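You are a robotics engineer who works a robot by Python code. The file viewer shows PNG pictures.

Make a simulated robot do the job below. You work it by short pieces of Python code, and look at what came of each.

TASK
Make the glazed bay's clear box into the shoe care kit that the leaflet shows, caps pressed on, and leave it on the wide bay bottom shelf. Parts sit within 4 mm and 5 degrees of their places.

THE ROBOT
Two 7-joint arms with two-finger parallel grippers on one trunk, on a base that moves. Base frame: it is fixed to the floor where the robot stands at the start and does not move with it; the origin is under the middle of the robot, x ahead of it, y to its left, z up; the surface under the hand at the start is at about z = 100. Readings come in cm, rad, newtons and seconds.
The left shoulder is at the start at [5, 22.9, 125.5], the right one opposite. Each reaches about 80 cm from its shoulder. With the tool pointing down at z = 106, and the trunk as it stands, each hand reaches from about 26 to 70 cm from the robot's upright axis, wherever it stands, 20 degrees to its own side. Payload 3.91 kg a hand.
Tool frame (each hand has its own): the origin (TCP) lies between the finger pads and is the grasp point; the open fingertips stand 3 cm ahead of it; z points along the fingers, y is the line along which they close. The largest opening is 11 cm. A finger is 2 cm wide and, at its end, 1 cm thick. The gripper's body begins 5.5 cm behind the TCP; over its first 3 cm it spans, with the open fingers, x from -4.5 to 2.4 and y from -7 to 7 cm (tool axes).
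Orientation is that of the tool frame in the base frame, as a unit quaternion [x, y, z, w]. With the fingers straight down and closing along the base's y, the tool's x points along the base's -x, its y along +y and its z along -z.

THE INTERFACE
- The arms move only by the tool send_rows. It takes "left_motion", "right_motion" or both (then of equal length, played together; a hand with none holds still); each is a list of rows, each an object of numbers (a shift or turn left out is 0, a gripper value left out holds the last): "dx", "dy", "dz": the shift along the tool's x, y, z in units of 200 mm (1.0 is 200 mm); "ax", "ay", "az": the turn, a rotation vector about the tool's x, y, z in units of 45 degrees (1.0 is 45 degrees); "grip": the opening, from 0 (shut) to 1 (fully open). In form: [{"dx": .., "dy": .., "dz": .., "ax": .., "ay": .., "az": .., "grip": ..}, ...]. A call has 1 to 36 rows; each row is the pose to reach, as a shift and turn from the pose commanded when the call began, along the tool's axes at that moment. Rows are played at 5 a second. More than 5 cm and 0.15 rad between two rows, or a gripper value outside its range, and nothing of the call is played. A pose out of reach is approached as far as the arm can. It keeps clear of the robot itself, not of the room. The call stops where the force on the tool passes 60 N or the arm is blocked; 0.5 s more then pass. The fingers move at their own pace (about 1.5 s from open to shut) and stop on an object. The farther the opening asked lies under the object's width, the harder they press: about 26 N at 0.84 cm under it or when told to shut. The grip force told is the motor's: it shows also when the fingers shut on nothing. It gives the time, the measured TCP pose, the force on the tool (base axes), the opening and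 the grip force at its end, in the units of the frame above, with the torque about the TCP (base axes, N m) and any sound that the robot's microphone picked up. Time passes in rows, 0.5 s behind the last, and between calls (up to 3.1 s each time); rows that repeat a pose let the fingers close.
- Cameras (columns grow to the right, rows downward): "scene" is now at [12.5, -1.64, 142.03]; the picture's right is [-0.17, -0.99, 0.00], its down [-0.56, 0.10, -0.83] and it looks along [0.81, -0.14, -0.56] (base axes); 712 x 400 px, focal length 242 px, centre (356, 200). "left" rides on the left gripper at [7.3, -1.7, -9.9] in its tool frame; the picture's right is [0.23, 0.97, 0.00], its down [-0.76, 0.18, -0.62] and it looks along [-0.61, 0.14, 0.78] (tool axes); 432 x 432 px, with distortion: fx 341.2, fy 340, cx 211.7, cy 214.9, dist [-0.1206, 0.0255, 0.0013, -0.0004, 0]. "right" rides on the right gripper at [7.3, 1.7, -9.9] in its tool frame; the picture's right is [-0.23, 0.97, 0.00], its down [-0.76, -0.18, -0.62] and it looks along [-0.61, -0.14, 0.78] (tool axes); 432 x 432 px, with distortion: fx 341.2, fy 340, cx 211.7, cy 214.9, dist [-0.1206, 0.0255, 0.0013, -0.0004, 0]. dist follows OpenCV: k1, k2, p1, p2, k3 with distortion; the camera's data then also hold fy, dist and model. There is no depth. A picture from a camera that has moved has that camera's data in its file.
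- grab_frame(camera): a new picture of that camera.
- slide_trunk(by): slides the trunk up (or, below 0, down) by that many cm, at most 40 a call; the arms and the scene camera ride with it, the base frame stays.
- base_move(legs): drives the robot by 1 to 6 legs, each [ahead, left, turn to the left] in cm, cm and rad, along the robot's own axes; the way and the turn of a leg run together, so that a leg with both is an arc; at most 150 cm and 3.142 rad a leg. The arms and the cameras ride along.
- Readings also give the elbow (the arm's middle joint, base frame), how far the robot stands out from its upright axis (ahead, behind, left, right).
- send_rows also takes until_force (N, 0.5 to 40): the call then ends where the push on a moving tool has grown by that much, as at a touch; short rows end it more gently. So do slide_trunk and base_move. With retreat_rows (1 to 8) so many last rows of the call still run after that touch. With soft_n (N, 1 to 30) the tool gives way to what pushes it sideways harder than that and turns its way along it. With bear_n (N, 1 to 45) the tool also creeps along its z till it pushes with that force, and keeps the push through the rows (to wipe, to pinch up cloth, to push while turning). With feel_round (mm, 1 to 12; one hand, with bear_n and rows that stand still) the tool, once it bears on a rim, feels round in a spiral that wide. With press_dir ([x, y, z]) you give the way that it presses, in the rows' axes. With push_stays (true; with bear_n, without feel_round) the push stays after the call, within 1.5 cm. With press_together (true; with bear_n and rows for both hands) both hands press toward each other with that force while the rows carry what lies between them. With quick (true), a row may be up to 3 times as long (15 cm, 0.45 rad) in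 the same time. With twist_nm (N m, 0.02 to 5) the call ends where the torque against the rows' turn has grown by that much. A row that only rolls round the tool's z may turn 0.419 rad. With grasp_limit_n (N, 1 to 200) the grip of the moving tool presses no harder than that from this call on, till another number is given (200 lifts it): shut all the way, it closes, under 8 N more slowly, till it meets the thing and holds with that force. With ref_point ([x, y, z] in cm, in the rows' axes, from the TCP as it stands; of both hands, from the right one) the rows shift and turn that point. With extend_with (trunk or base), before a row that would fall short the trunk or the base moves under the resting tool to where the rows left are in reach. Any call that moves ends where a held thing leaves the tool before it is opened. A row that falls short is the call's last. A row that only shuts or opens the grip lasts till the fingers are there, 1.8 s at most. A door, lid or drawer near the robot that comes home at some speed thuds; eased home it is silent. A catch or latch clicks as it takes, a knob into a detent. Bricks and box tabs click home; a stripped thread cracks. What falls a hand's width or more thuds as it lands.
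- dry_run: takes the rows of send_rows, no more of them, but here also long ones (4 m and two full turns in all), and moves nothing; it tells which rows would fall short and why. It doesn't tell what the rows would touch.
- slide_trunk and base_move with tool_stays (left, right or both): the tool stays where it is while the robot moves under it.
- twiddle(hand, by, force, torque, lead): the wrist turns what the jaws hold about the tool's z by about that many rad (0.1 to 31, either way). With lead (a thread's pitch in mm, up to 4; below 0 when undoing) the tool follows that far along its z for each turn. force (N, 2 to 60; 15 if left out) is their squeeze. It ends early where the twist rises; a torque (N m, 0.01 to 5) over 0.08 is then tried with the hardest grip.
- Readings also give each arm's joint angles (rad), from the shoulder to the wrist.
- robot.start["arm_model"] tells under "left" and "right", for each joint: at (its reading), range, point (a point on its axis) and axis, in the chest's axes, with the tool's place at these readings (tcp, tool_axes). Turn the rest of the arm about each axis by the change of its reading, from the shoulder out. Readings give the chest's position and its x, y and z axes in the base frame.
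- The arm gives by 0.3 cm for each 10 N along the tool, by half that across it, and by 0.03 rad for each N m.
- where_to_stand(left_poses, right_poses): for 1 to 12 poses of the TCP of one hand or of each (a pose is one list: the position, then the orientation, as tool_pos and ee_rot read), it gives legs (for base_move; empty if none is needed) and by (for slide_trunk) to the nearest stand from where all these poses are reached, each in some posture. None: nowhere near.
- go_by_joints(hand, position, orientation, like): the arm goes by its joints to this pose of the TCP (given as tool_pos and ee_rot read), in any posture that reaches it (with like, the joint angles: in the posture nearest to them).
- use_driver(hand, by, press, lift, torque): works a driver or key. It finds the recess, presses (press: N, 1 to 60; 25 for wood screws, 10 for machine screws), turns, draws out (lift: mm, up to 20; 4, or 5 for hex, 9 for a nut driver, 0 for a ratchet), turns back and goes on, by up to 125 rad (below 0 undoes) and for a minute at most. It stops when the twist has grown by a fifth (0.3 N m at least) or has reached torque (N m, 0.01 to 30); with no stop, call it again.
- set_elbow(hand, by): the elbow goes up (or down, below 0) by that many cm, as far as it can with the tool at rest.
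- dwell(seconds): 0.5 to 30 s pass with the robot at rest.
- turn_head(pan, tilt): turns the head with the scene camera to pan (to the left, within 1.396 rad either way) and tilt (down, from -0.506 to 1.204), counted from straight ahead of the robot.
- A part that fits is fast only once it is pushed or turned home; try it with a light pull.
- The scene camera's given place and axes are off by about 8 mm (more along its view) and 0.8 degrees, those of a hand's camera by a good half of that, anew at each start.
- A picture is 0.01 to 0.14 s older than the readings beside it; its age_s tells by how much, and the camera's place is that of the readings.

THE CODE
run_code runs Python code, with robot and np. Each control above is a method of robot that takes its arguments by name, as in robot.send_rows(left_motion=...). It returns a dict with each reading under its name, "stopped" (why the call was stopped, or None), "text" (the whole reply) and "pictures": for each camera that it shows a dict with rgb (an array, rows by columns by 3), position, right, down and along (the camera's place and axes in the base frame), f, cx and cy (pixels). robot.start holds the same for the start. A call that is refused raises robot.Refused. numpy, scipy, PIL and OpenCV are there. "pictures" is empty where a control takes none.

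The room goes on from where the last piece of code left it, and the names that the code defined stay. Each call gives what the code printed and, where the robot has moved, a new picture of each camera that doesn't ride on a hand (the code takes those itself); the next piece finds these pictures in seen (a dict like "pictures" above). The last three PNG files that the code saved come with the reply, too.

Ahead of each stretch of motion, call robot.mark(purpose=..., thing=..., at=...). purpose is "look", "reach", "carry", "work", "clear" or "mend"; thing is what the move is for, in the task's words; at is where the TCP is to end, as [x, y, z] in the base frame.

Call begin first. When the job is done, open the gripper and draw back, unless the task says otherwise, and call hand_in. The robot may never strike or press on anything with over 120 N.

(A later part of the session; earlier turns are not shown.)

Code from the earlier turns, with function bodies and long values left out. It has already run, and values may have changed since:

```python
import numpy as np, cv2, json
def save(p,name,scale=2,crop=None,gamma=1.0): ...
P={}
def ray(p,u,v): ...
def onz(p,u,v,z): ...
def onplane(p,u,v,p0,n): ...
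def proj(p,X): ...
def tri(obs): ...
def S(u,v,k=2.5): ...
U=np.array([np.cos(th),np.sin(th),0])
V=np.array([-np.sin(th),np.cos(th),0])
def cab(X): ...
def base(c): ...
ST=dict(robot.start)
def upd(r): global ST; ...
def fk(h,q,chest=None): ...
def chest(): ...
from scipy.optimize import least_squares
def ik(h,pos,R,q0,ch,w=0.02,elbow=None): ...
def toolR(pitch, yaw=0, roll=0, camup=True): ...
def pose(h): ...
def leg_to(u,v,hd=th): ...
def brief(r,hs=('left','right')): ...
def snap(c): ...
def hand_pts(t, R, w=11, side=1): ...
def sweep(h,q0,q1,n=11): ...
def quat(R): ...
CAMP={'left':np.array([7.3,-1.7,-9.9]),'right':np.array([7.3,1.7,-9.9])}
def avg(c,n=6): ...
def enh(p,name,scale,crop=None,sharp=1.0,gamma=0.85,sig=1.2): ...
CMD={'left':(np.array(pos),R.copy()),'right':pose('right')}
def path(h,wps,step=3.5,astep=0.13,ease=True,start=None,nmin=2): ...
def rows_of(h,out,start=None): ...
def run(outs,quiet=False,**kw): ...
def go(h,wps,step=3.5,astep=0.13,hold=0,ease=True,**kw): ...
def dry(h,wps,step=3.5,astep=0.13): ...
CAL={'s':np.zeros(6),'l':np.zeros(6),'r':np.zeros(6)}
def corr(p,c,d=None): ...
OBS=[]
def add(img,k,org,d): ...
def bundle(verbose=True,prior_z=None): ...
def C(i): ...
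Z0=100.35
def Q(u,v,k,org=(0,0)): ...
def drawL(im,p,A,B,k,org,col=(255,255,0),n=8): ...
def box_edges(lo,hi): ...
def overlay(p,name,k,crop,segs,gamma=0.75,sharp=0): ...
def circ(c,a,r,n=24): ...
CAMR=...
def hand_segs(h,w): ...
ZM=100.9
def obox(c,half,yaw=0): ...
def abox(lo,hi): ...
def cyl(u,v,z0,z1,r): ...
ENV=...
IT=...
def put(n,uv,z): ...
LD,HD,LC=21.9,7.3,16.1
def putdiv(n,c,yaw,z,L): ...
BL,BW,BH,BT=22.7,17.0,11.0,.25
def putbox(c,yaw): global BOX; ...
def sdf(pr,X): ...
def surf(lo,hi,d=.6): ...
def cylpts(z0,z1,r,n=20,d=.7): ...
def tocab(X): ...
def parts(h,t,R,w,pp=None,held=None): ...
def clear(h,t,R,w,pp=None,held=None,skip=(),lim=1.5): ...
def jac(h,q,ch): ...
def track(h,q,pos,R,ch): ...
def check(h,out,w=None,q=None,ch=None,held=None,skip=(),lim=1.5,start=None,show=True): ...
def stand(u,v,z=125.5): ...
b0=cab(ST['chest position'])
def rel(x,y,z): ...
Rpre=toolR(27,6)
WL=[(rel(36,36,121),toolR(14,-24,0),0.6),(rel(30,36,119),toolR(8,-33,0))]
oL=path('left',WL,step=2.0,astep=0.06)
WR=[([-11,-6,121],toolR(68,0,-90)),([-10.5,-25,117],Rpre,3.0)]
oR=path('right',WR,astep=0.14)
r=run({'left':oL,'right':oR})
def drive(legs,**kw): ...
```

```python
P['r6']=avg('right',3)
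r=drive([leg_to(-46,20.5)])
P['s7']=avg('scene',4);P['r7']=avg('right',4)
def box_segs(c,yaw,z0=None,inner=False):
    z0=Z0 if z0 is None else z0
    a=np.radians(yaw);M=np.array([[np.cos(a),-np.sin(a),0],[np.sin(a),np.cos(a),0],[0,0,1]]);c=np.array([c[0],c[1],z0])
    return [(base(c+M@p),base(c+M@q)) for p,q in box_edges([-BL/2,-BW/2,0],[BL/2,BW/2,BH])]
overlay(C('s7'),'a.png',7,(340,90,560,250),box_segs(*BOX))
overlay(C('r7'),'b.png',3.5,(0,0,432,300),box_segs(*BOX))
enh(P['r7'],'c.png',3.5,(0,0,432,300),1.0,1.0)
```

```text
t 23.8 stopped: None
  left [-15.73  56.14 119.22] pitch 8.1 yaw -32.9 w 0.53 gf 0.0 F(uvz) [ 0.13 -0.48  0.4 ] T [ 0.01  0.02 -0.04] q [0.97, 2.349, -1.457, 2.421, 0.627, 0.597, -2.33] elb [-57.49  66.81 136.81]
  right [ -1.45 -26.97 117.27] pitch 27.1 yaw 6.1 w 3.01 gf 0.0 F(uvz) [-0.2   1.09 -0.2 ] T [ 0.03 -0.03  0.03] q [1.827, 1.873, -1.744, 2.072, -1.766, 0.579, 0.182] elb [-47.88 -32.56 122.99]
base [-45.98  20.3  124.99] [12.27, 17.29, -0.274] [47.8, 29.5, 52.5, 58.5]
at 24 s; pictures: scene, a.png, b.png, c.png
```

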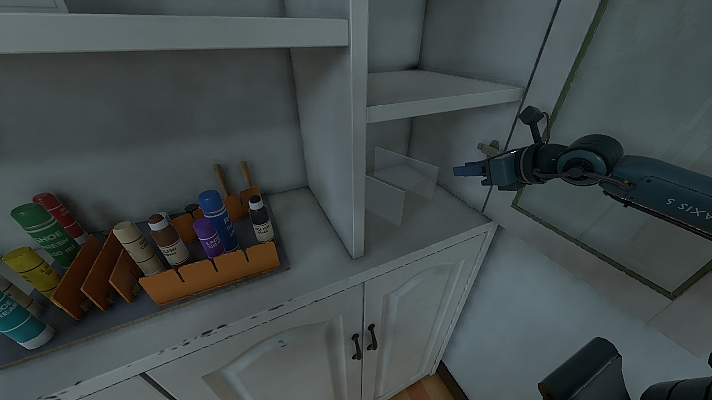

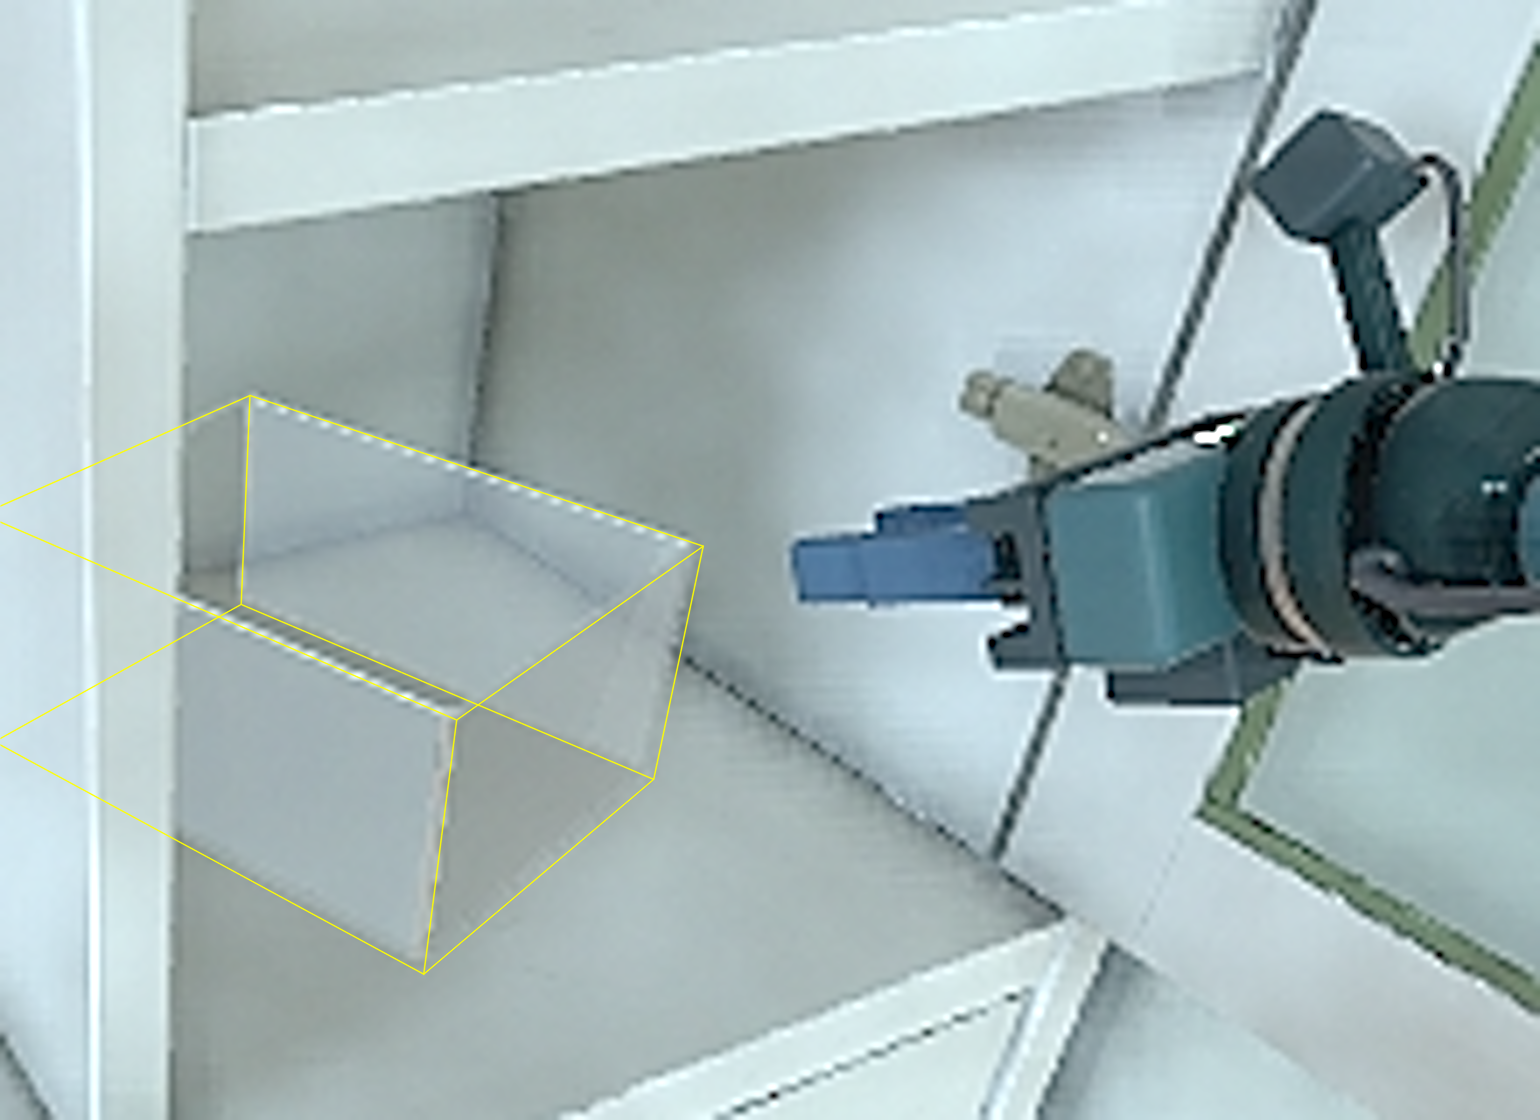

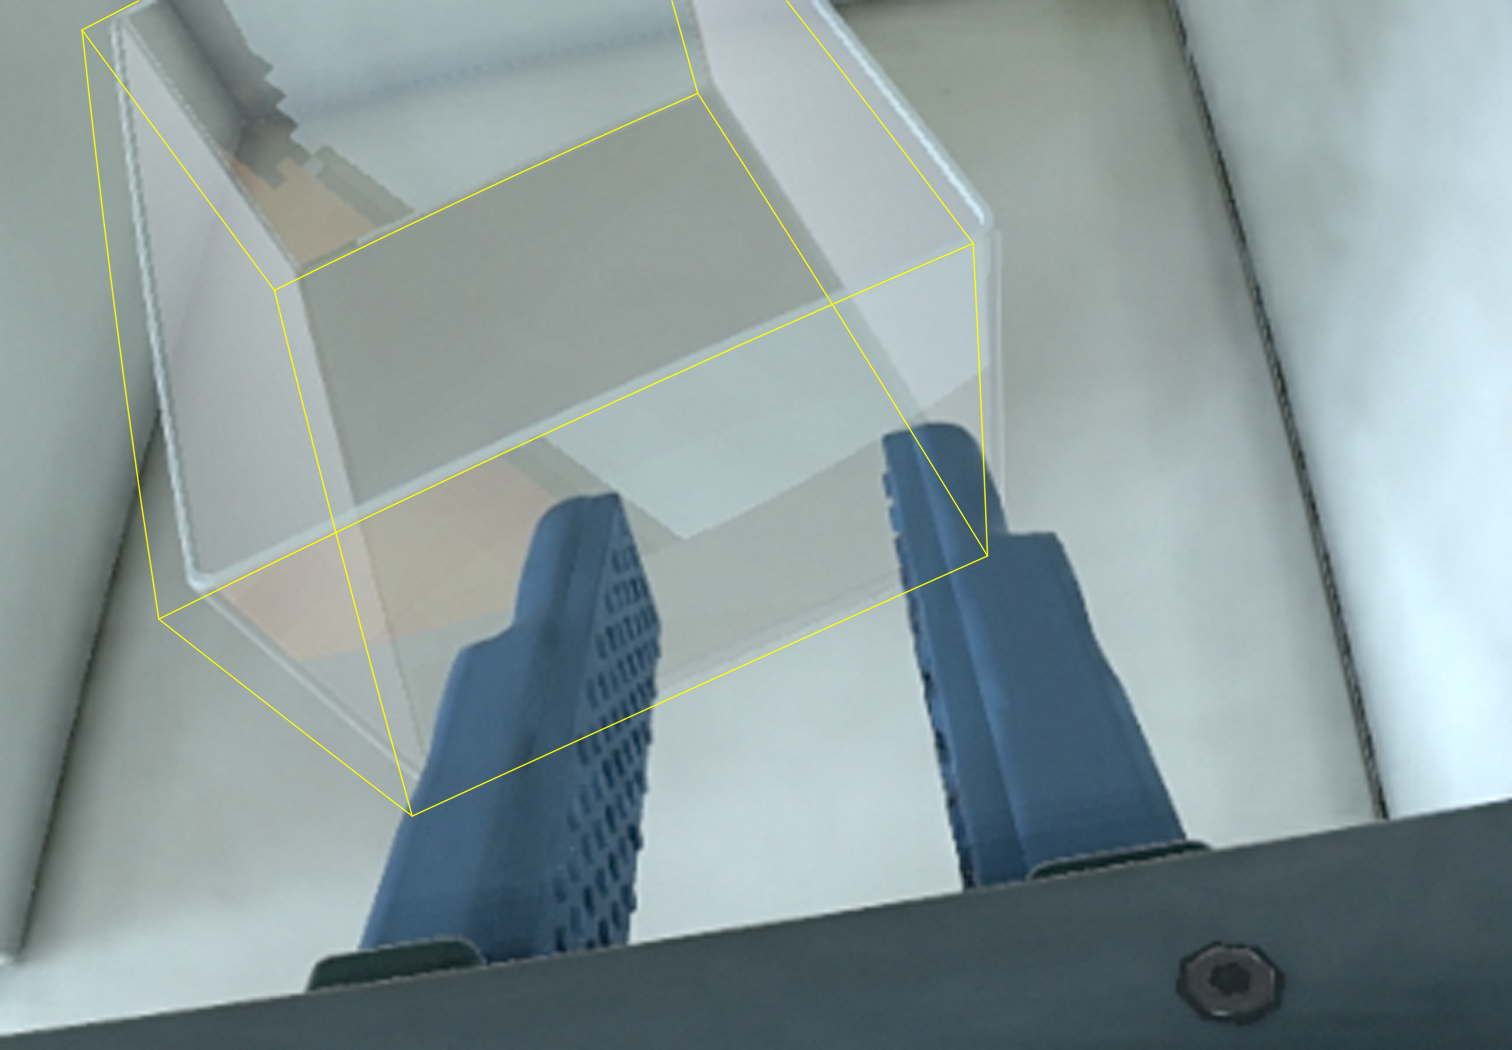

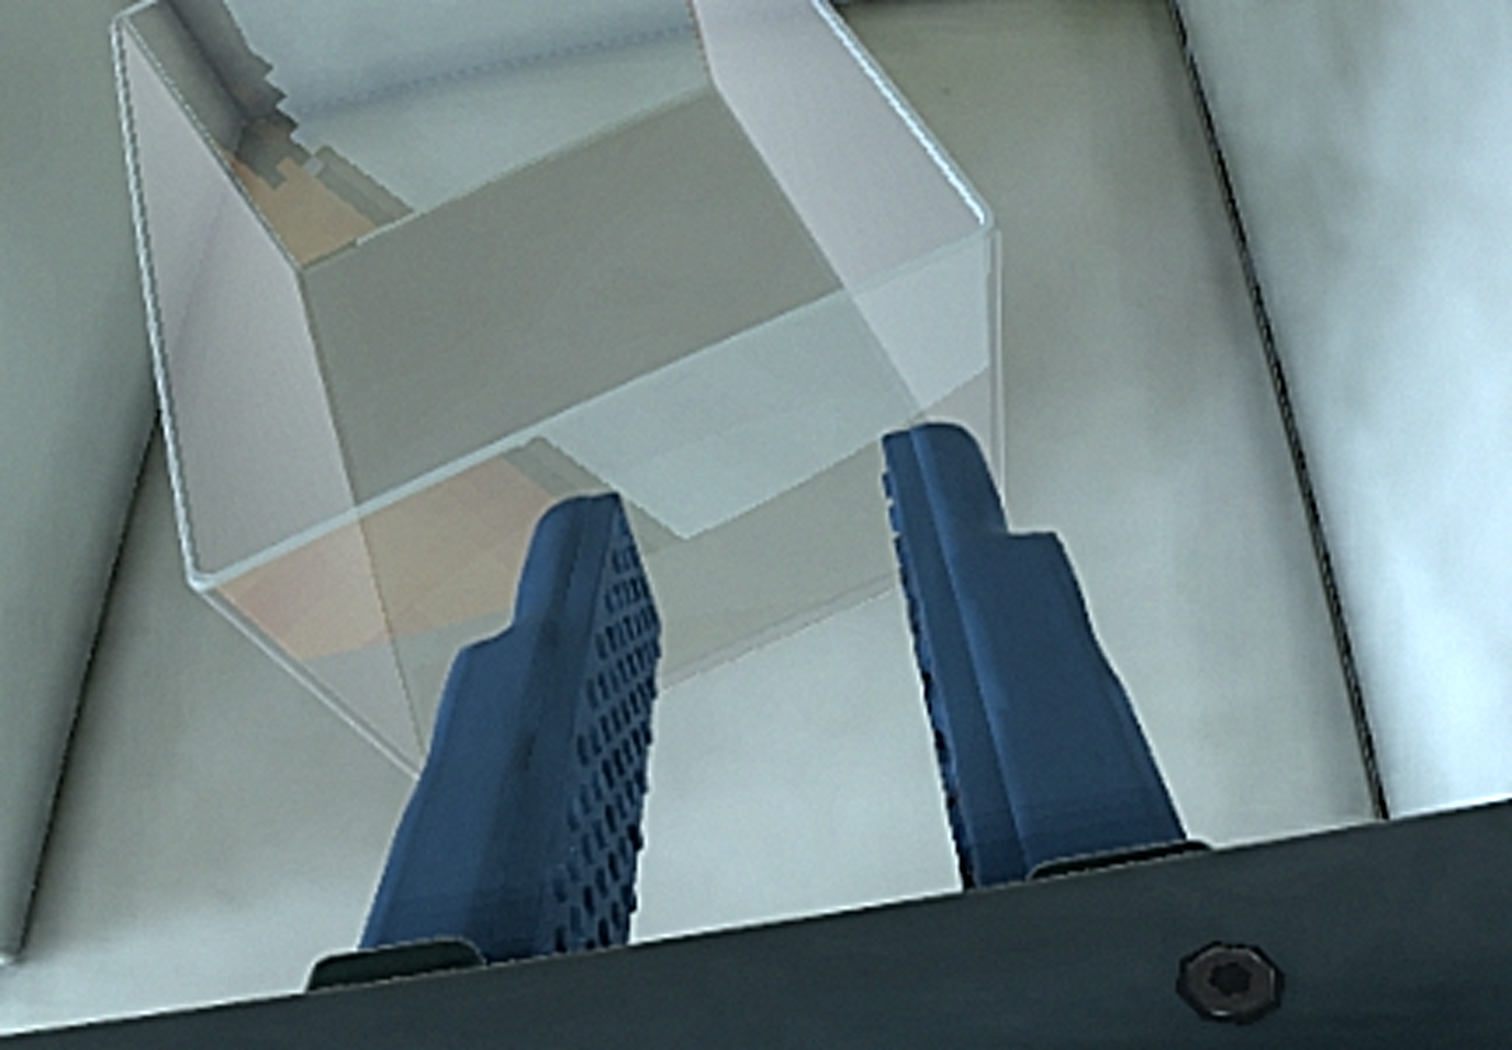

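```python
add('r7',3.5,(0,0),dict(bxFt=(199,583),bxRt=(989,223),bxLt=(120,16),bxFb=(422,782),pRr=(17,957)))
add('s7',7,(340,90),dict(bxFt=(452,714),bxRt=(697,547),bxBt=(252,397),bxFb=(420,970),gshL=(188,233),gshR=(1263,72)))
add('s6',2.5,(0,0),dict(bxFt=(975,434),bxRt=(1058,384),bxBt=(919,342),bxFb=(971,513),pRl=(864,578),pRr=(885,573),gshL=(884,271),gshR=(1227,230),dgap1=(412,792),dgap2=(887,629),matFL=(74,781),matFR=(723,592),L1tl=(405,596),L1tr=(691,531),L1s1=(497,611),L1s2=(565,591),L1s3=(634,576),teal=(77,599),yellow=(157,539),green=(161,454),red=(190,435),beige=(372,491),brown=(437,476),purple=(536,486),blue=(549,429),black=(649,441),br1=(562,379),br2=(620,371),c1ft=(227,631),c2ft=(286,617),c3ft=(343,603),L2tr=(652,424),shRb=(841,107),leafBR=(288,46)))
# finger corners: camera, opening, side, corner (+1 camera side), pixel
FO=[('r',3.01,-1,1,Q(617,493,3.5)),('r',3.01,-1,-1,Q(660,622,3.5)),('r',3.01,1,1,Q(882,436,3.5)),
('r',10.98,-1,1,Q(177,320,2)),('r',10.98,-1,-1,Q(212,390,2)),('r',10.98,1,1,Q(705,210,2)),('r',10.98,1,-1,Q(704,293,2)),
('l',11.01,-1,1,Q(170,239,2)),('l',11.01,-1,-1,Q(169,319,2)),('l',11.01,1,1,Q(676,346,2)),('l',11.01,1,-1,Q(643,412,2))]
def toolcam(h):
    p=dict(P['r7']);p['position']=CAMP[h]*1.;p['right'],p['down'],p['along']=CAMR[h].T;return p
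# exact camera mount in the tool frame, from the readings
for h,k in(('right','r7'),('left',None)):
    t,R=pose(h);p=P[k] if k else snap('left');print(h,R.T@(p['position']-t),(R.T@np.stack([p['right'],p['down'],p['along']],1)-CAMR[h]).round(4).tolist())
def bundle(verbose=True,show=None):
    names=sorted({o[1] for o in OBS});cnt={n:sum(o[1]==n for o in OBS) for n in names}
    names=[n for n in names if cnt[n]>1];obs=[o for o in OBS if o[1] in names]
    imgs=sorted({o[0] for o in obs})
    X0=np.array([tri([(corr(P[i],CAL[i[0]]),u,v) for i,m,u,v in obs if m==n])[0] for n in names])
    ni={n:i for i,n in enumerate(names)}
    sig={'s':[.4,.4,.7,.01,.01,.01],'l':[.3,.3,.4,.006,.006,.006],'r':[.3,.3,.4,.006,.006,.006]}
    by={i:([ni[o[1]] for o in obs if o[0]==i],np.array([o[2:] for o in obs if o[0]==i])) for i in imgs}
    TC={'l':toolcam('left'),'r':toolcam('right')}
    def un(x): return dict(zip('slr',x[:18].reshape(3,6))),x[18:21],dict(zip(imgs,x[21:21+6*len(imgs)].reshape(-1,6))),x[21+6*len(imgs):].reshape(-1,3)
    def f(x):
        c,fg,d,X=un(x);e=[]
        for i in imgs:
            p=corr(P[i],c[i[0]],d[i]);e.append(((proj(p,X[by[i][0]])-by[i][1])/(0.55 if i[0]=='s' else 0.7)).ravel())
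        tc={k:corr(TC[k],c[k]) for k in TC}
        for k,w,sd,cn,uv in FO: e.append((proj(tc[k],[cn*(1+fg[0]),sd*(w/2+fg[1]),3+fg[2]])[0]-uv)/1.0)
        e.append(fg/[.08,.05,.06])
        for k in 'slr': e.append(c[k]/sig[k])
        for i in imgs: e.append(d[i]/[.07,.07,.07,.002,.002,.002])
        z=lambda n:X[ni[n]][2]
        e.append([(z(n)-z('pRl'))/0.1 for n in('pRr','pLr','bxFb','bxRb')]+[(z(a)-z(b))/.07 for a,b in(('matFL','matFR'),('L1tl','L1tr'),('dgap1','dgap2'),('backTL','backTR'),('bxFt','bxRt'),('bxFt','bxLt'),('bxFt','bxBt'),('L1tl','L2tr'))])
        return np.concatenate(e)
    x0=np.concatenate([CAL['s'],CAL['l'],CAL['r'],np.zeros(3+6*len(imgs)),X0.ravel()])
    s_=least_squares(f,x0,loss='soft_l1',f_scale=2.0,x_scale='jac',max_nfev=30)
    c,fg,d,X=un(s_.x)
    for k in c: CAL[k]=c[k].copy();print(k,c[k][:3],np.degrees(c[k][3:]))
    print('finger',fg,[float(np.linalg.norm(proj(corr(TC[k],c[k]),[cn*(1+fg[0]),sd*(w/2+fg[1]),3+fg[2]])[0]-uv).round(1)) for k,w,sd,cn,uv in FO])
    out={n:X[ni[n]] for n in names}
    if verbose:
        for n in names:
            if show is None or n in show: print(n,cab(out[n]),' '.join('%s:%.1f'%(i,np.linalg.norm(proj(corr(P[i],c[i[0]],d[i]),out[n])[0]-[u,v])) for i,m,u,v in obs if m==n))
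    return out,d
PT,DP=bundle()
print({k:np.r_[v[:3],np.degrees(v[3:])].round(2).tolist() for k,v in DP.items()})
```

```text
right [ 7.3   1.63 -9.85] [[-0.003, 0.0002, 0.0009], [-0.0007, -0.0051, 0.0018], [-0.0042, 0.0014, 0.0009]]
left [  7.34  -1.7  -10.03] [[0.001, 0.0015, -0.0013], [-0.0002, -0.0001, 0.0015], [-0.0008, -0.0017, -0.0015]]
s [-0.26 -0.42  1.22] [-0.19 -0.38  0.18]
l [-0.2   0.11 -0.13] [0.25 0.5  0.07]
r [-0.3   0.43  0.39] [-0.35  0.11 -0.12]
finger [-0.05  0.07 -0.08] [0.5, 0.2, 0.2, 0.1, 0.5, 0.8, 0.7, 0.1, 0.5, 0.4, 0.5]
L1s1 [  5.39  32.2  104.65] s1:0.3 s5:0.3 l1:0.2 l3:0.2 s6:0.2
L1s2 [  5.12  26.72 104.82] s1:0.7 s5:0.1 l5:0.3 l1:0.3 s6:1.1
L1s3 [  5.04  21.17 104.7 ] s1:0.4 s5:0.1 l5:0.1 r3:0.4 s6:0.2
L1tl [  5.81  37.63 108.07] s1:0.9 s5:0.1 l5:0.3 l1:1.4 l3:0.2 s6:0.9
L1tr [  5.27  15.7  108.05] s1:0.4 s5:0.4 r3:0.6 s6:1.2
L2s3 [ 26.5   20.8  104.67] s5:0.3 l5:0.2
L2tr [ 28.85  15.9  108.04] s1:0.6 s5:0.1 l5:0.2 s6:0.6
backTL [ 36.17  78.87 183.56] s2:0.2 s3:0.1
backTR [ 37.01   0.81 183.56] s2:0.3 s3:0.3
beige [ 13.8  38.8 113.8] s1:0.6 s5:0.5 l5:0.5 s6:0.2
black [ 12.61  17.   114.06] s1:0.4 s5:0.5 s6:0.9
blue [ 15.22  25.05 115.77] s1:0.7 s5:0.0 l5:0.2 s2:1.2 s3:0.5 s6:0.8
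br1 [ 33.45  24.25 113.49] s1:0.2 s5:0.5 l5:0.3 s2:0.2 s3:0.2 s6:0.5
br2 [ 32.67  17.96 113.52] s1:0.3 s5:0.2 l5:0.7 s2:0.4 s3:0.2 s6:0.3
brown [ 13.62  34.09 114.08] s1:0.2 s5:0.1 l5:0.1 s6:0.2
bxBt [ 32.44 -22.06 110.85] s1:0.1 s7:0.5 s6:0.4
bxFb [  5.04 -14.5  100.34] s1:0.6 s5:0.5 r1:1.3 r7:1.0 s7:1.4 s6:1.1
bxFt [  5.09 -14.55 110.84] s1:0.4 s5:0.8 r7:0.1 s7:0.7 s6:0.5
bxLt [ 26.16  -6.5  110.8 ] s1:0.8 r7:0.7
bxRb [ 11.21 -30.16 100.27] s1:0.4 s5:0.4
bxRt [ 11.26 -30.23 110.89] s1:0.3 s5:0.4 r7:0.2 s7:0.3 s6:0.9
c1bt [ 23.52  49.17 107.91] s5:0.4 l5:0.2
c1fb [  7.71  49.02 101.52] s1:0.3 s5:0.3 l5:0.3 l1:0.9 l3:0.2
c1ft [  7.7   49.1  107.91] s1:0.4 s5:0.8 l5:0.3 s6:0.6
c2bt [ 23.67  45.6  107.76] s5:0.3 l5:0.2
c2fb [  7.82  45.54 101.43] s1:0.3 s5:0.3 l5:0.2 l1:0.7 l3:0.3
c2ft [  7.66  45.59 107.94] s1:0.3 s5:0.6 l5:0.1 s6:0.8
c3fb [  7.94  41.96 101.25] s1:0.4 s5:0.4 l5:0.7 l1:0.7 l3:0.9
c3ft [  7.62  42.04 107.84] s1:0.2 s5:0.8 l5:0.2 s6:0.3
capk [ 33.24  33.26 103.48] s5:0.4 l5:0.2 s3:0.3
capw [ 32.08  40.44 103.64] s1:0.3 l5:0.1 s3:0.3
dgap1 [-3.18 40.33 96.21] s1:0.0 s5:0.1 l1:0.6 l3:0.2 s6:0.8
dgap2 [-3.33  0.08 96.2 ] s1:0.8 s5:0.7 r3:0.5 s6:0.7
green [ 24.77  54.95 115.59] s1:0.5 s5:0.4 s3:0.2 s6:0.4
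gshL [  1.66  -2.49 129.46] s7:0.0 s6:0.0
gshR [  1.33 -39.2  129.44] s7:0.1 s6:0.1
leafBR [ 14.89  31.23 143.3 ] s1:0.5 s5:0.6 s2:0.7 s3:1.1 s6:0.9
leafTR [ 25.55  31.39 171.55] s2:0.1 s3:0.1
matFL [  3.76  59.68 100.9 ] s1:1.0 s5:0.3 l5:0.5 s2:0.5 l1:1.3 l3:0.9 s6:1.6
matFR [  3.74  13.93 100.89] s1:0.7 s5:0.8 r1:0.7 r3:1.3 s6:0.5
pLr [  0.74  79.14 100.25] s1:0.1 s5:0.4 s2:0.7 l3:1.4
pRl [  0.4    0.8  100.26] s5:0.6 s1:0.3 r1:1.0 r3:1.4 s6:0.5
pRr [  0.58  -1.86 100.12] s5:0.7 s1:0.8 r1:0.6 r3:0.4 r7:0.9 s6:0.9
purple [  9.59  26.64 113.37] s1:0.2 s5:0.2 l5:0.0 s6:0.3
red [ 33.    56.8  113.87] s1:0.1 s5:0.3 s3:0.3 s6:0.2
teal [  6.42  53.39 113.94] s1:0.5 s5:0.4 l5:0.9 l3:1.8 s6:0.2
white [ 12.59  57.39 114.31] s1:0.3 s5:0.3 l5:0.0
yellow [ 13.52  52.28 113.51] s1:0.4 s5:0.2 l5:0.4 s6:0.2
{'l1': [0.01, -0.03, 0.0, -0.02, -0.01, -0.06], 'l3': [0.04, 0.06, 0.02, 0.11, -0.08, -0.02], 'l5': [-0.03, -0.01, -0.04, -0.13, 0.01, 0.06], 'r1': [0.02, 0.03, -0.01, 0.11, -0.02, 0.02], 'r3': [0.01, -0.01, 0.01, 0.0, -0.03, -0.03], 'r7': [-0.08, -0.02, 0.04, -0.03, 0.01, 0.1], 's1': [0.04, 0.02, -0.02, 0.03, -0.02, -0.01], 's2': [-0.04, -0.02, 0.01, 0.06, 0.01, -0.06], 's3': [-0.0, -0.01, 0.01, 0.05, 0.01, -0.05], 's5': [-0.0, -0.05, 0.0, -0.02, 0.03, 0.04], 's6': [0.01, 0.04, -0.02, -0.04, 0.04, 0.04], 's7': [0.02, 0.0, -0.01, 0.01, -0.02, 0.08]}
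at 24 s; pictures: none, as the robot has not moved
```

```python
Z0=100.3;BL,BW,BH=22.85,17.05,10.55
for n in IT:
    if n in PT: put(n,cab(PT[n])[:2],ZM)
HD=7.2
putdiv('L1',[5.4,26.67],88.6,ZM,LD);putdiv('L2',[24.12,25.75],115.7,ZM,LD)
for n,v in(('c1',49.1),('c2',45.58),('c3',42.03)): putdiv(n,[15.65,v],0,ZM,LC)
ENV['gshelf']=[abox([1.0,-40,129.4],[40,0,132.3])]
cs=np.array([cab(PT[n])[:2] for n in('bxFt','bxRt','bxBt','bxLt')]);putbox(cs.mean(0),21.2);print(BOX)
def boxpt(a,b,z):
    c,y=BOX;y=np.radians(y);return np.array([c[0]+a*np.cos(y)-b*np.sin(y),c[1]+a*np.sin(y)+b*np.cos(y),z])
wy=-(BW-BT)/2
G=boxpt(-BL/2+6.8,wy,109.95);Rg=toolR(42,21.2);print(G)
W=[(boxpt(-BL/2-1.5,wy+.6,114.3),toolR(30,14)),(boxpt(-BL/2+3.3,wy,112.4),toolR(37,19.5)),(G,Rg)]
o=path('right',W,step=2.6);check('right',o,lim=2.5);dry('right',W)
```

```text
(array([ 18.74, -18.33]), 21.2)
[ 17.46 -27.84 109.95]
10 rows, ik err 0.01 q end [ 1.68  1.1  -1.84  1.07 -0.96  0.71 -0.67] elb [-25.36 -29.42 126.18] q4 1.07..2.03 q5 -1.72..-0.96 q6 0.51..0.71 q7 -0.67..0.13
    body-hinge -0.7@4, cam-gshelf -0.6@3, wrist-door -0.5@6, wrist-sideR -0.5@7, body-sideR -0.1@4, body-door 0.1@4, body-box 0.4@9, fing-hinge 1.0@4, fing-box 1.2@5, wrist-gshelf 1.2@7, fore-door 1.4@7, fore-sideR 1.6@8, wrist-hinge 2.4@9, fore-gshelf 2.5@8
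8 rows; every row is in reach
at 24 s; pictures: scene
```

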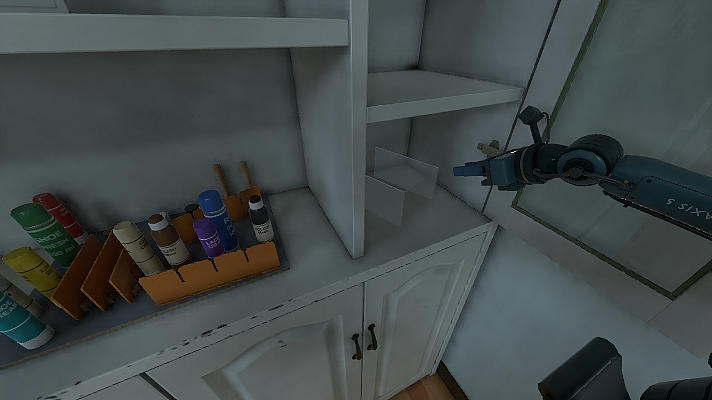

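```python
for n,ob in {'hinge in':[('s1',Q(1458,452,2.5)),('s6',Q(1148,335,2.5))],'hinge top':[('s1',Q(1512,448,2.5)),('s6',Q(1178,322,2.5))],'hinge cup':[('s1',Q(1553,522,2.5)),('s6',Q(1208,362,2.5))],'side front':[('s1',Q(1408,663,2.5)),('s6',Q(1155,486,2.5)),('s7',Q(998,862,7,(340,90)))]}.items():
    X,e=tri([(C(i),*uv) for i,uv in ob]);print(n,cab(X),e)
print([cab(onz(C('r7'),*Q(*uv,3.5),Z0)) for uv in((1385,815),(1175,10))], cab(onz(C('s6'),*Q(1575,762,2.5),Z0+.3)))
```

```text
hinge in [  6.47 -37.76 117.54] [0.05958648416676226, 0.041311064072226567]
hinge top [  3.42 -38.43 119.75] [0.5295098018511754, 0.35449960891725046]
hinge cup [  0.19 -40.98 115.8 ] [1.2171770227996017, 0.7703060138848747]
side front [ -0.02 -37.97 100.57] [0.6892152984174112, 0.5865391246823799, 0.1867465159750189]
[array([  2.33, -38.48, 100.3 ]), array([ 31.99, -38.5 , 100.3 ])] [-40.36 -37.87 100.6 ]
at 24 s; pictures: none, as the robot has not moved
```

```python
for n,ob in {'glass corner far':[('s7',(672,298)),('s6',Q(1523,642,2.5))],'glass corner near':[('s1',Q(1506,672,2.5)),('s7',Q(1198,815,7,(340,90))),('s6',Q(1228,468,2.5))]}.items():
    X,e=tri([(C(i),*uv) for i,uv in ob]);print(n,cab(X),e)
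enh(P['s7'],'a.png',5,(470,150,712,400),0,.8);enh(P['s6'],'b.png',5,(440,120,682,370),0,.8)
```

```text
glass corner far [-33.81 -40.09 105.69] [0.47709138142094093, 0.38774640672094446]
glass corner near [ -6.6  -38.43 106.88] [2.4923410383081688, 2.6578113270298203, 3.543151214467753]
at 24 s; pictures: a.png, b.png
```

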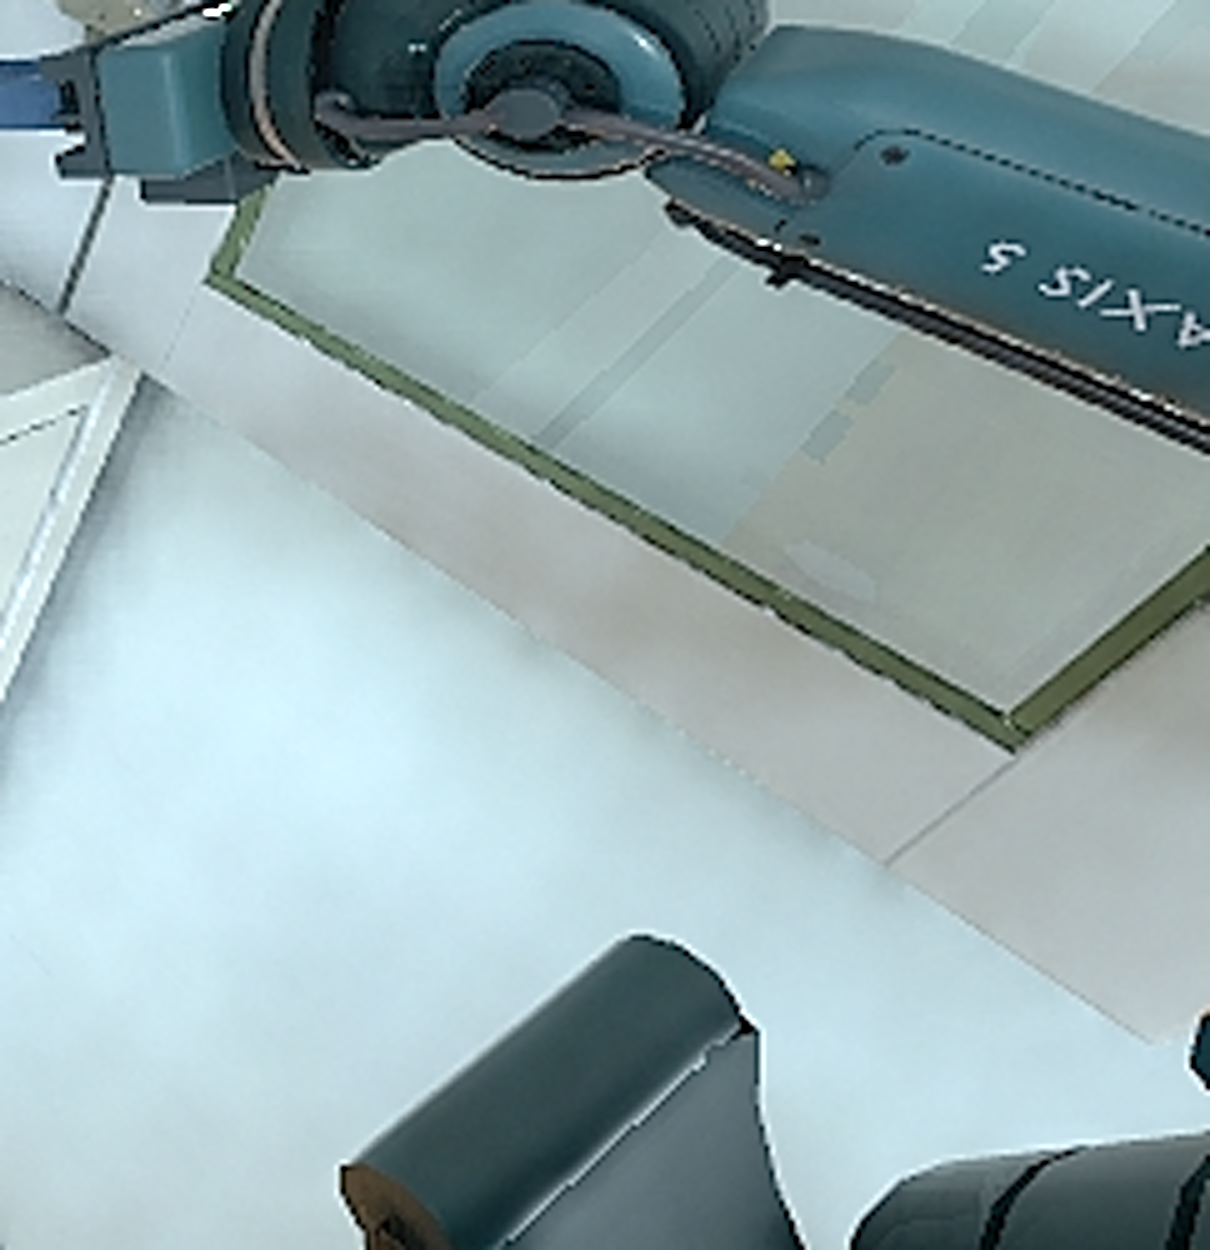

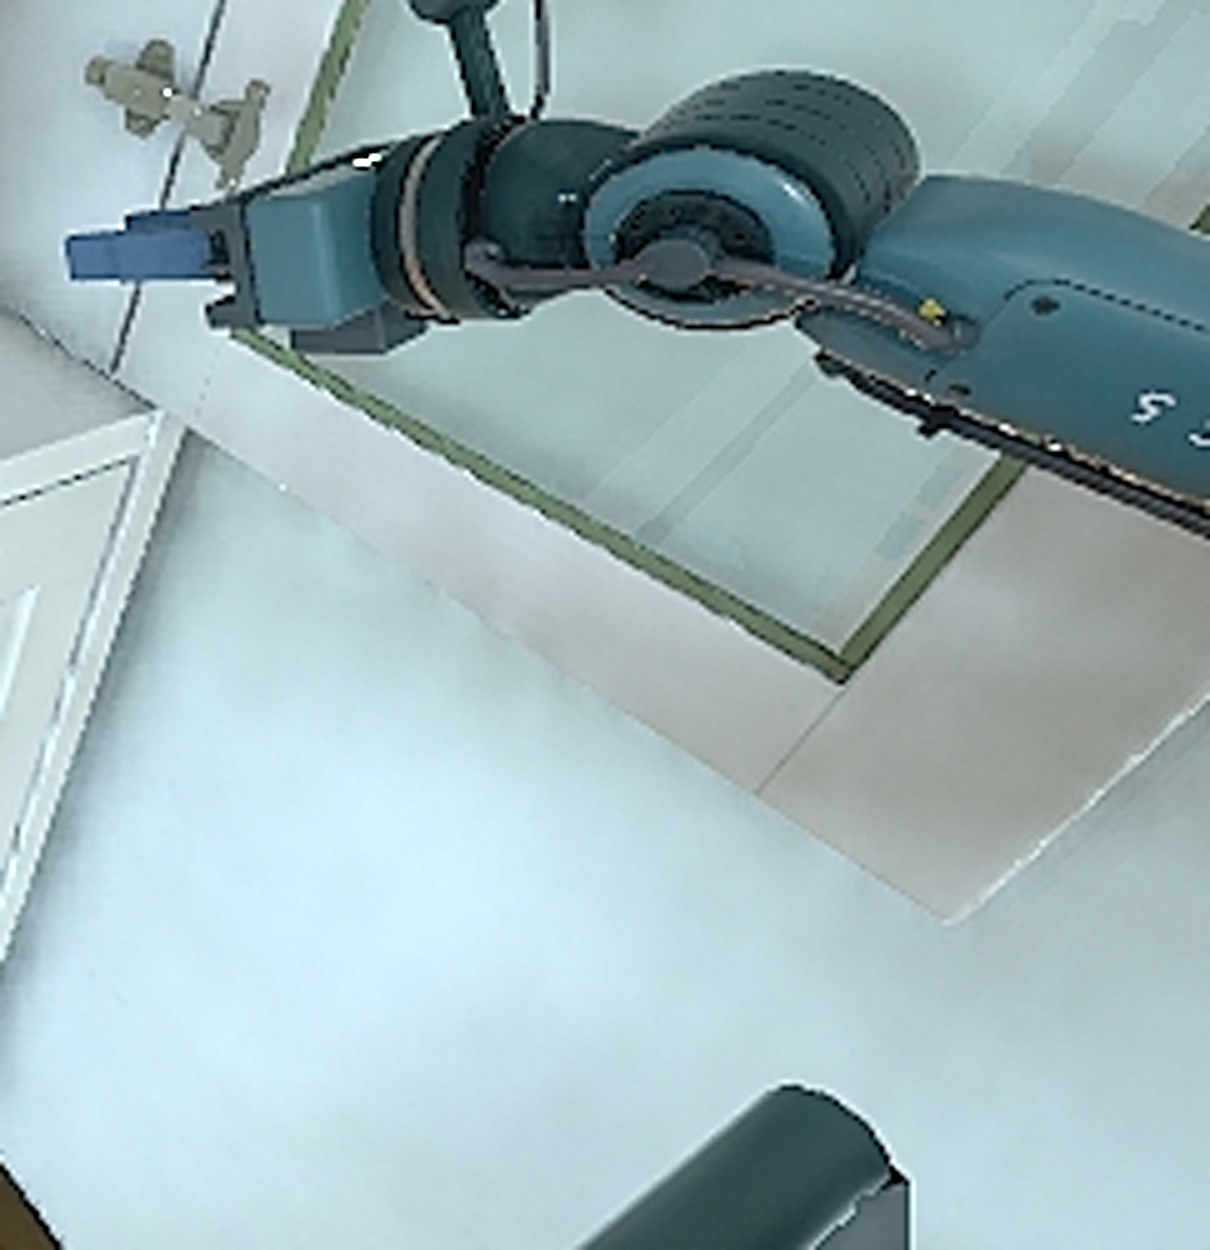

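```python
ENV['door']=[abox([-41,-41,100],[0,-38,230])];ENV['hinge']=[abox([-5.5,-40,113],[7,-36.3,121])];ENV['sideR']=[abox([0,-41,99],[40,-38.4,230])]
print(clear('right',*pose('right'),3,fk('right',ST['right_joint angles'],chest())[2],lim=4))
for W in ([([5,-24.5,114.4],toolR(24,6)),([13,-26.2,113.9],toolR(28,12)),([16.6,-27.9,113.0],toolR(34,18.5)),(G,Rg)],
          [([5,-23.5,114.3],toolR(22,6)),([13,-25.7,113.8],toolR(27,12)),([16.8,-27.8,113.0],toolR(34,18)),(G,Rg)]):
    o=path('right',W,step=2.6);check('right',o,lim=2.8)
```

```text
{'body-hinge': np.float64(3.1403903651432117), 'fore-door': np.float64(0.9364063843490227), 'upper-door': np.float64(3.1408703672971967)}
10 rows, ik err 0.02 q end [ 1.66  1.11 -1.8   1.07 -0.99  0.72 -0.66] elb [-25.4  -29.45 125.89] q4 1.07..2.06 q5 -2.08..-0.99 q6 0.37..0.72 q7 -0.66..0.51
    fore-door -1.3@3, upper-door -1.3@3, wrist-hinge -0.1@9, fing-box 0.3@7, body-box 0.4@9, fore-hinge 0.6@9, wrist-sideR 0.8@8, wrist-door 0.8@7, cam-gshelf 0.9@4, body-hinge 0.9@7, wrist-gshelf 1.3@7, body-sideR 1.9@9, fore-sideR 2.1@8, fore-gshelf 2.2@8
11 rows, ik err 0.01 q end [ 1.67  1.11 -1.83  1.07 -0.97  0.72 -0.67] elb [-25.37 -29.43 126.1 ] q4 1.07..2.07 q5 -2.26..-0.97 q6 0.33..0.72 q7 -0.67..0.69
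    fore-door -1.3@3, upper-door -1.3@3, wrist-hinge -0.1@10, fing-box 0.3@8, body-box 0.4@10, fore-hinge 0.7@10, wrist-sideR 0.8@10, wrist-door 1.0@8, cam-gshelf 1.1@7, body-hinge 1.2@8, wrist-gshelf 1.3@8, body-sideR 1.9@10, fore-gshelf 2.1@9, fore-sideR 2.2@10
at 24 s; pictures: none, as the robot has not moved
```

```python
r=drive([leg_to(-46,24.8)])
Rg=toolR(42,17)
W=[([5.5,-23.3,114.3],toolR(23,6)),([13,-25.7,113.9],toolR(27,11)),([16.6,-27.9,113.3],toolR(33,15.5)),(G,Rg)]
o=path('right',W,step=2.6);check('right',o,lim=2.8);dry('right',W)
```

```text
t 25.2 stopped: None
  left [-15.84  61.05 119.08] pitch 8.3 yaw -32.9 w 0.53 gf 0.1 F(uvz) [ 0.33 -0.43 -0.4 ] T [ 0.06 -0.   -0.02] q [0.97, 2.349, -1.457, 2.421, 0.627, 0.597, -2.33] elb [-57.41  71.39 136.47]
  right [ -1.28 -21.97 117.2 ] pitch 26.9 yaw 6.0 w 3.01 gf 0.1 F(uvz) [ 0.02  0.32 -0.8 ] T [-0.03  0.02 -0.03] q [1.827, 1.873, -1.744, 2.072, -1.766, 0.579, 0.182] elb [-47.98 -28.04 123.17]
base [-45.93  25.18 125.13] [13.88, 22.67, -0.27] [47.8, 29.5, 52.5, 58.5]
10 rows, ik err 0.02 q end [ 1.65  1.1  -1.81  0.92 -0.9   0.75 -0.75] elb [-24.97 -24.36 125.87] q4 0.92..2.05 q5 -1.86..-0.88 q6 0.32..0.75 q7 -0.75..0.26
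    body-box 0.2@9, wrist-hinge 0.3@9, fing-box 0.5@7, cam-gshelf 0.9@6, wrist-gshelf 1.1@7, body-hinge 1.2@7, wrist-door 1.3@7, wrist-sideR 1.6@7, fore-hinge 2.0@9, fore-gshelf 2.2@8, body-sideR 2.4@8
8 rows; every row is in reach
at 25 s; pictures: scene
```

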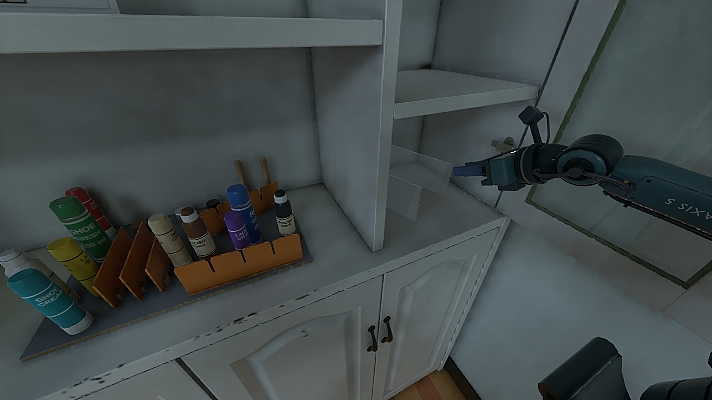

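```python
G=boxpt(-BL/2+6.8,wy,110.2)
W=[([5.5,-23.3,114.3],toolR(23,6)),([13,-25.7,114.0],toolR(27,11)),([16.6,-27.9,113.4],toolR(33,15.5)),(G,Rg)]
robot.mark(purpose="reach", thing="clear box", at=list(base(G)))
r=go('right',W,step=2.4)
P['r8']=avg('right',3);P['s8']=avg('scene',3)
def CC(p,k): return corr(p,CAL[k])
overlay(CC(P['r8'],'r'),'a.png',3,(0,0,432,300),box_segs(*BOX))
overlay(CC(P['s8'],'s'),'b.png',6,(360,90,600,250),box_segs(*BOX))
```

```text
t 27.8 stopped: None
  right [ 17.42 -27.89 110.12] pitch 42.2 yaw 17.0 w 3.01 gf 0.1 F(uvz) [0.  0.  0.2] T [ 0.    0.   -0.02] q [1.604, 1.098, -1.744, 0.913, -0.944, 0.766, -0.738] elb [-24.8  -24.46 125.94]
  > right joints allow a turn about the tool's z of: [4.014, -2.269]
at 28 s; pictures: scene, a.png, b.png
```

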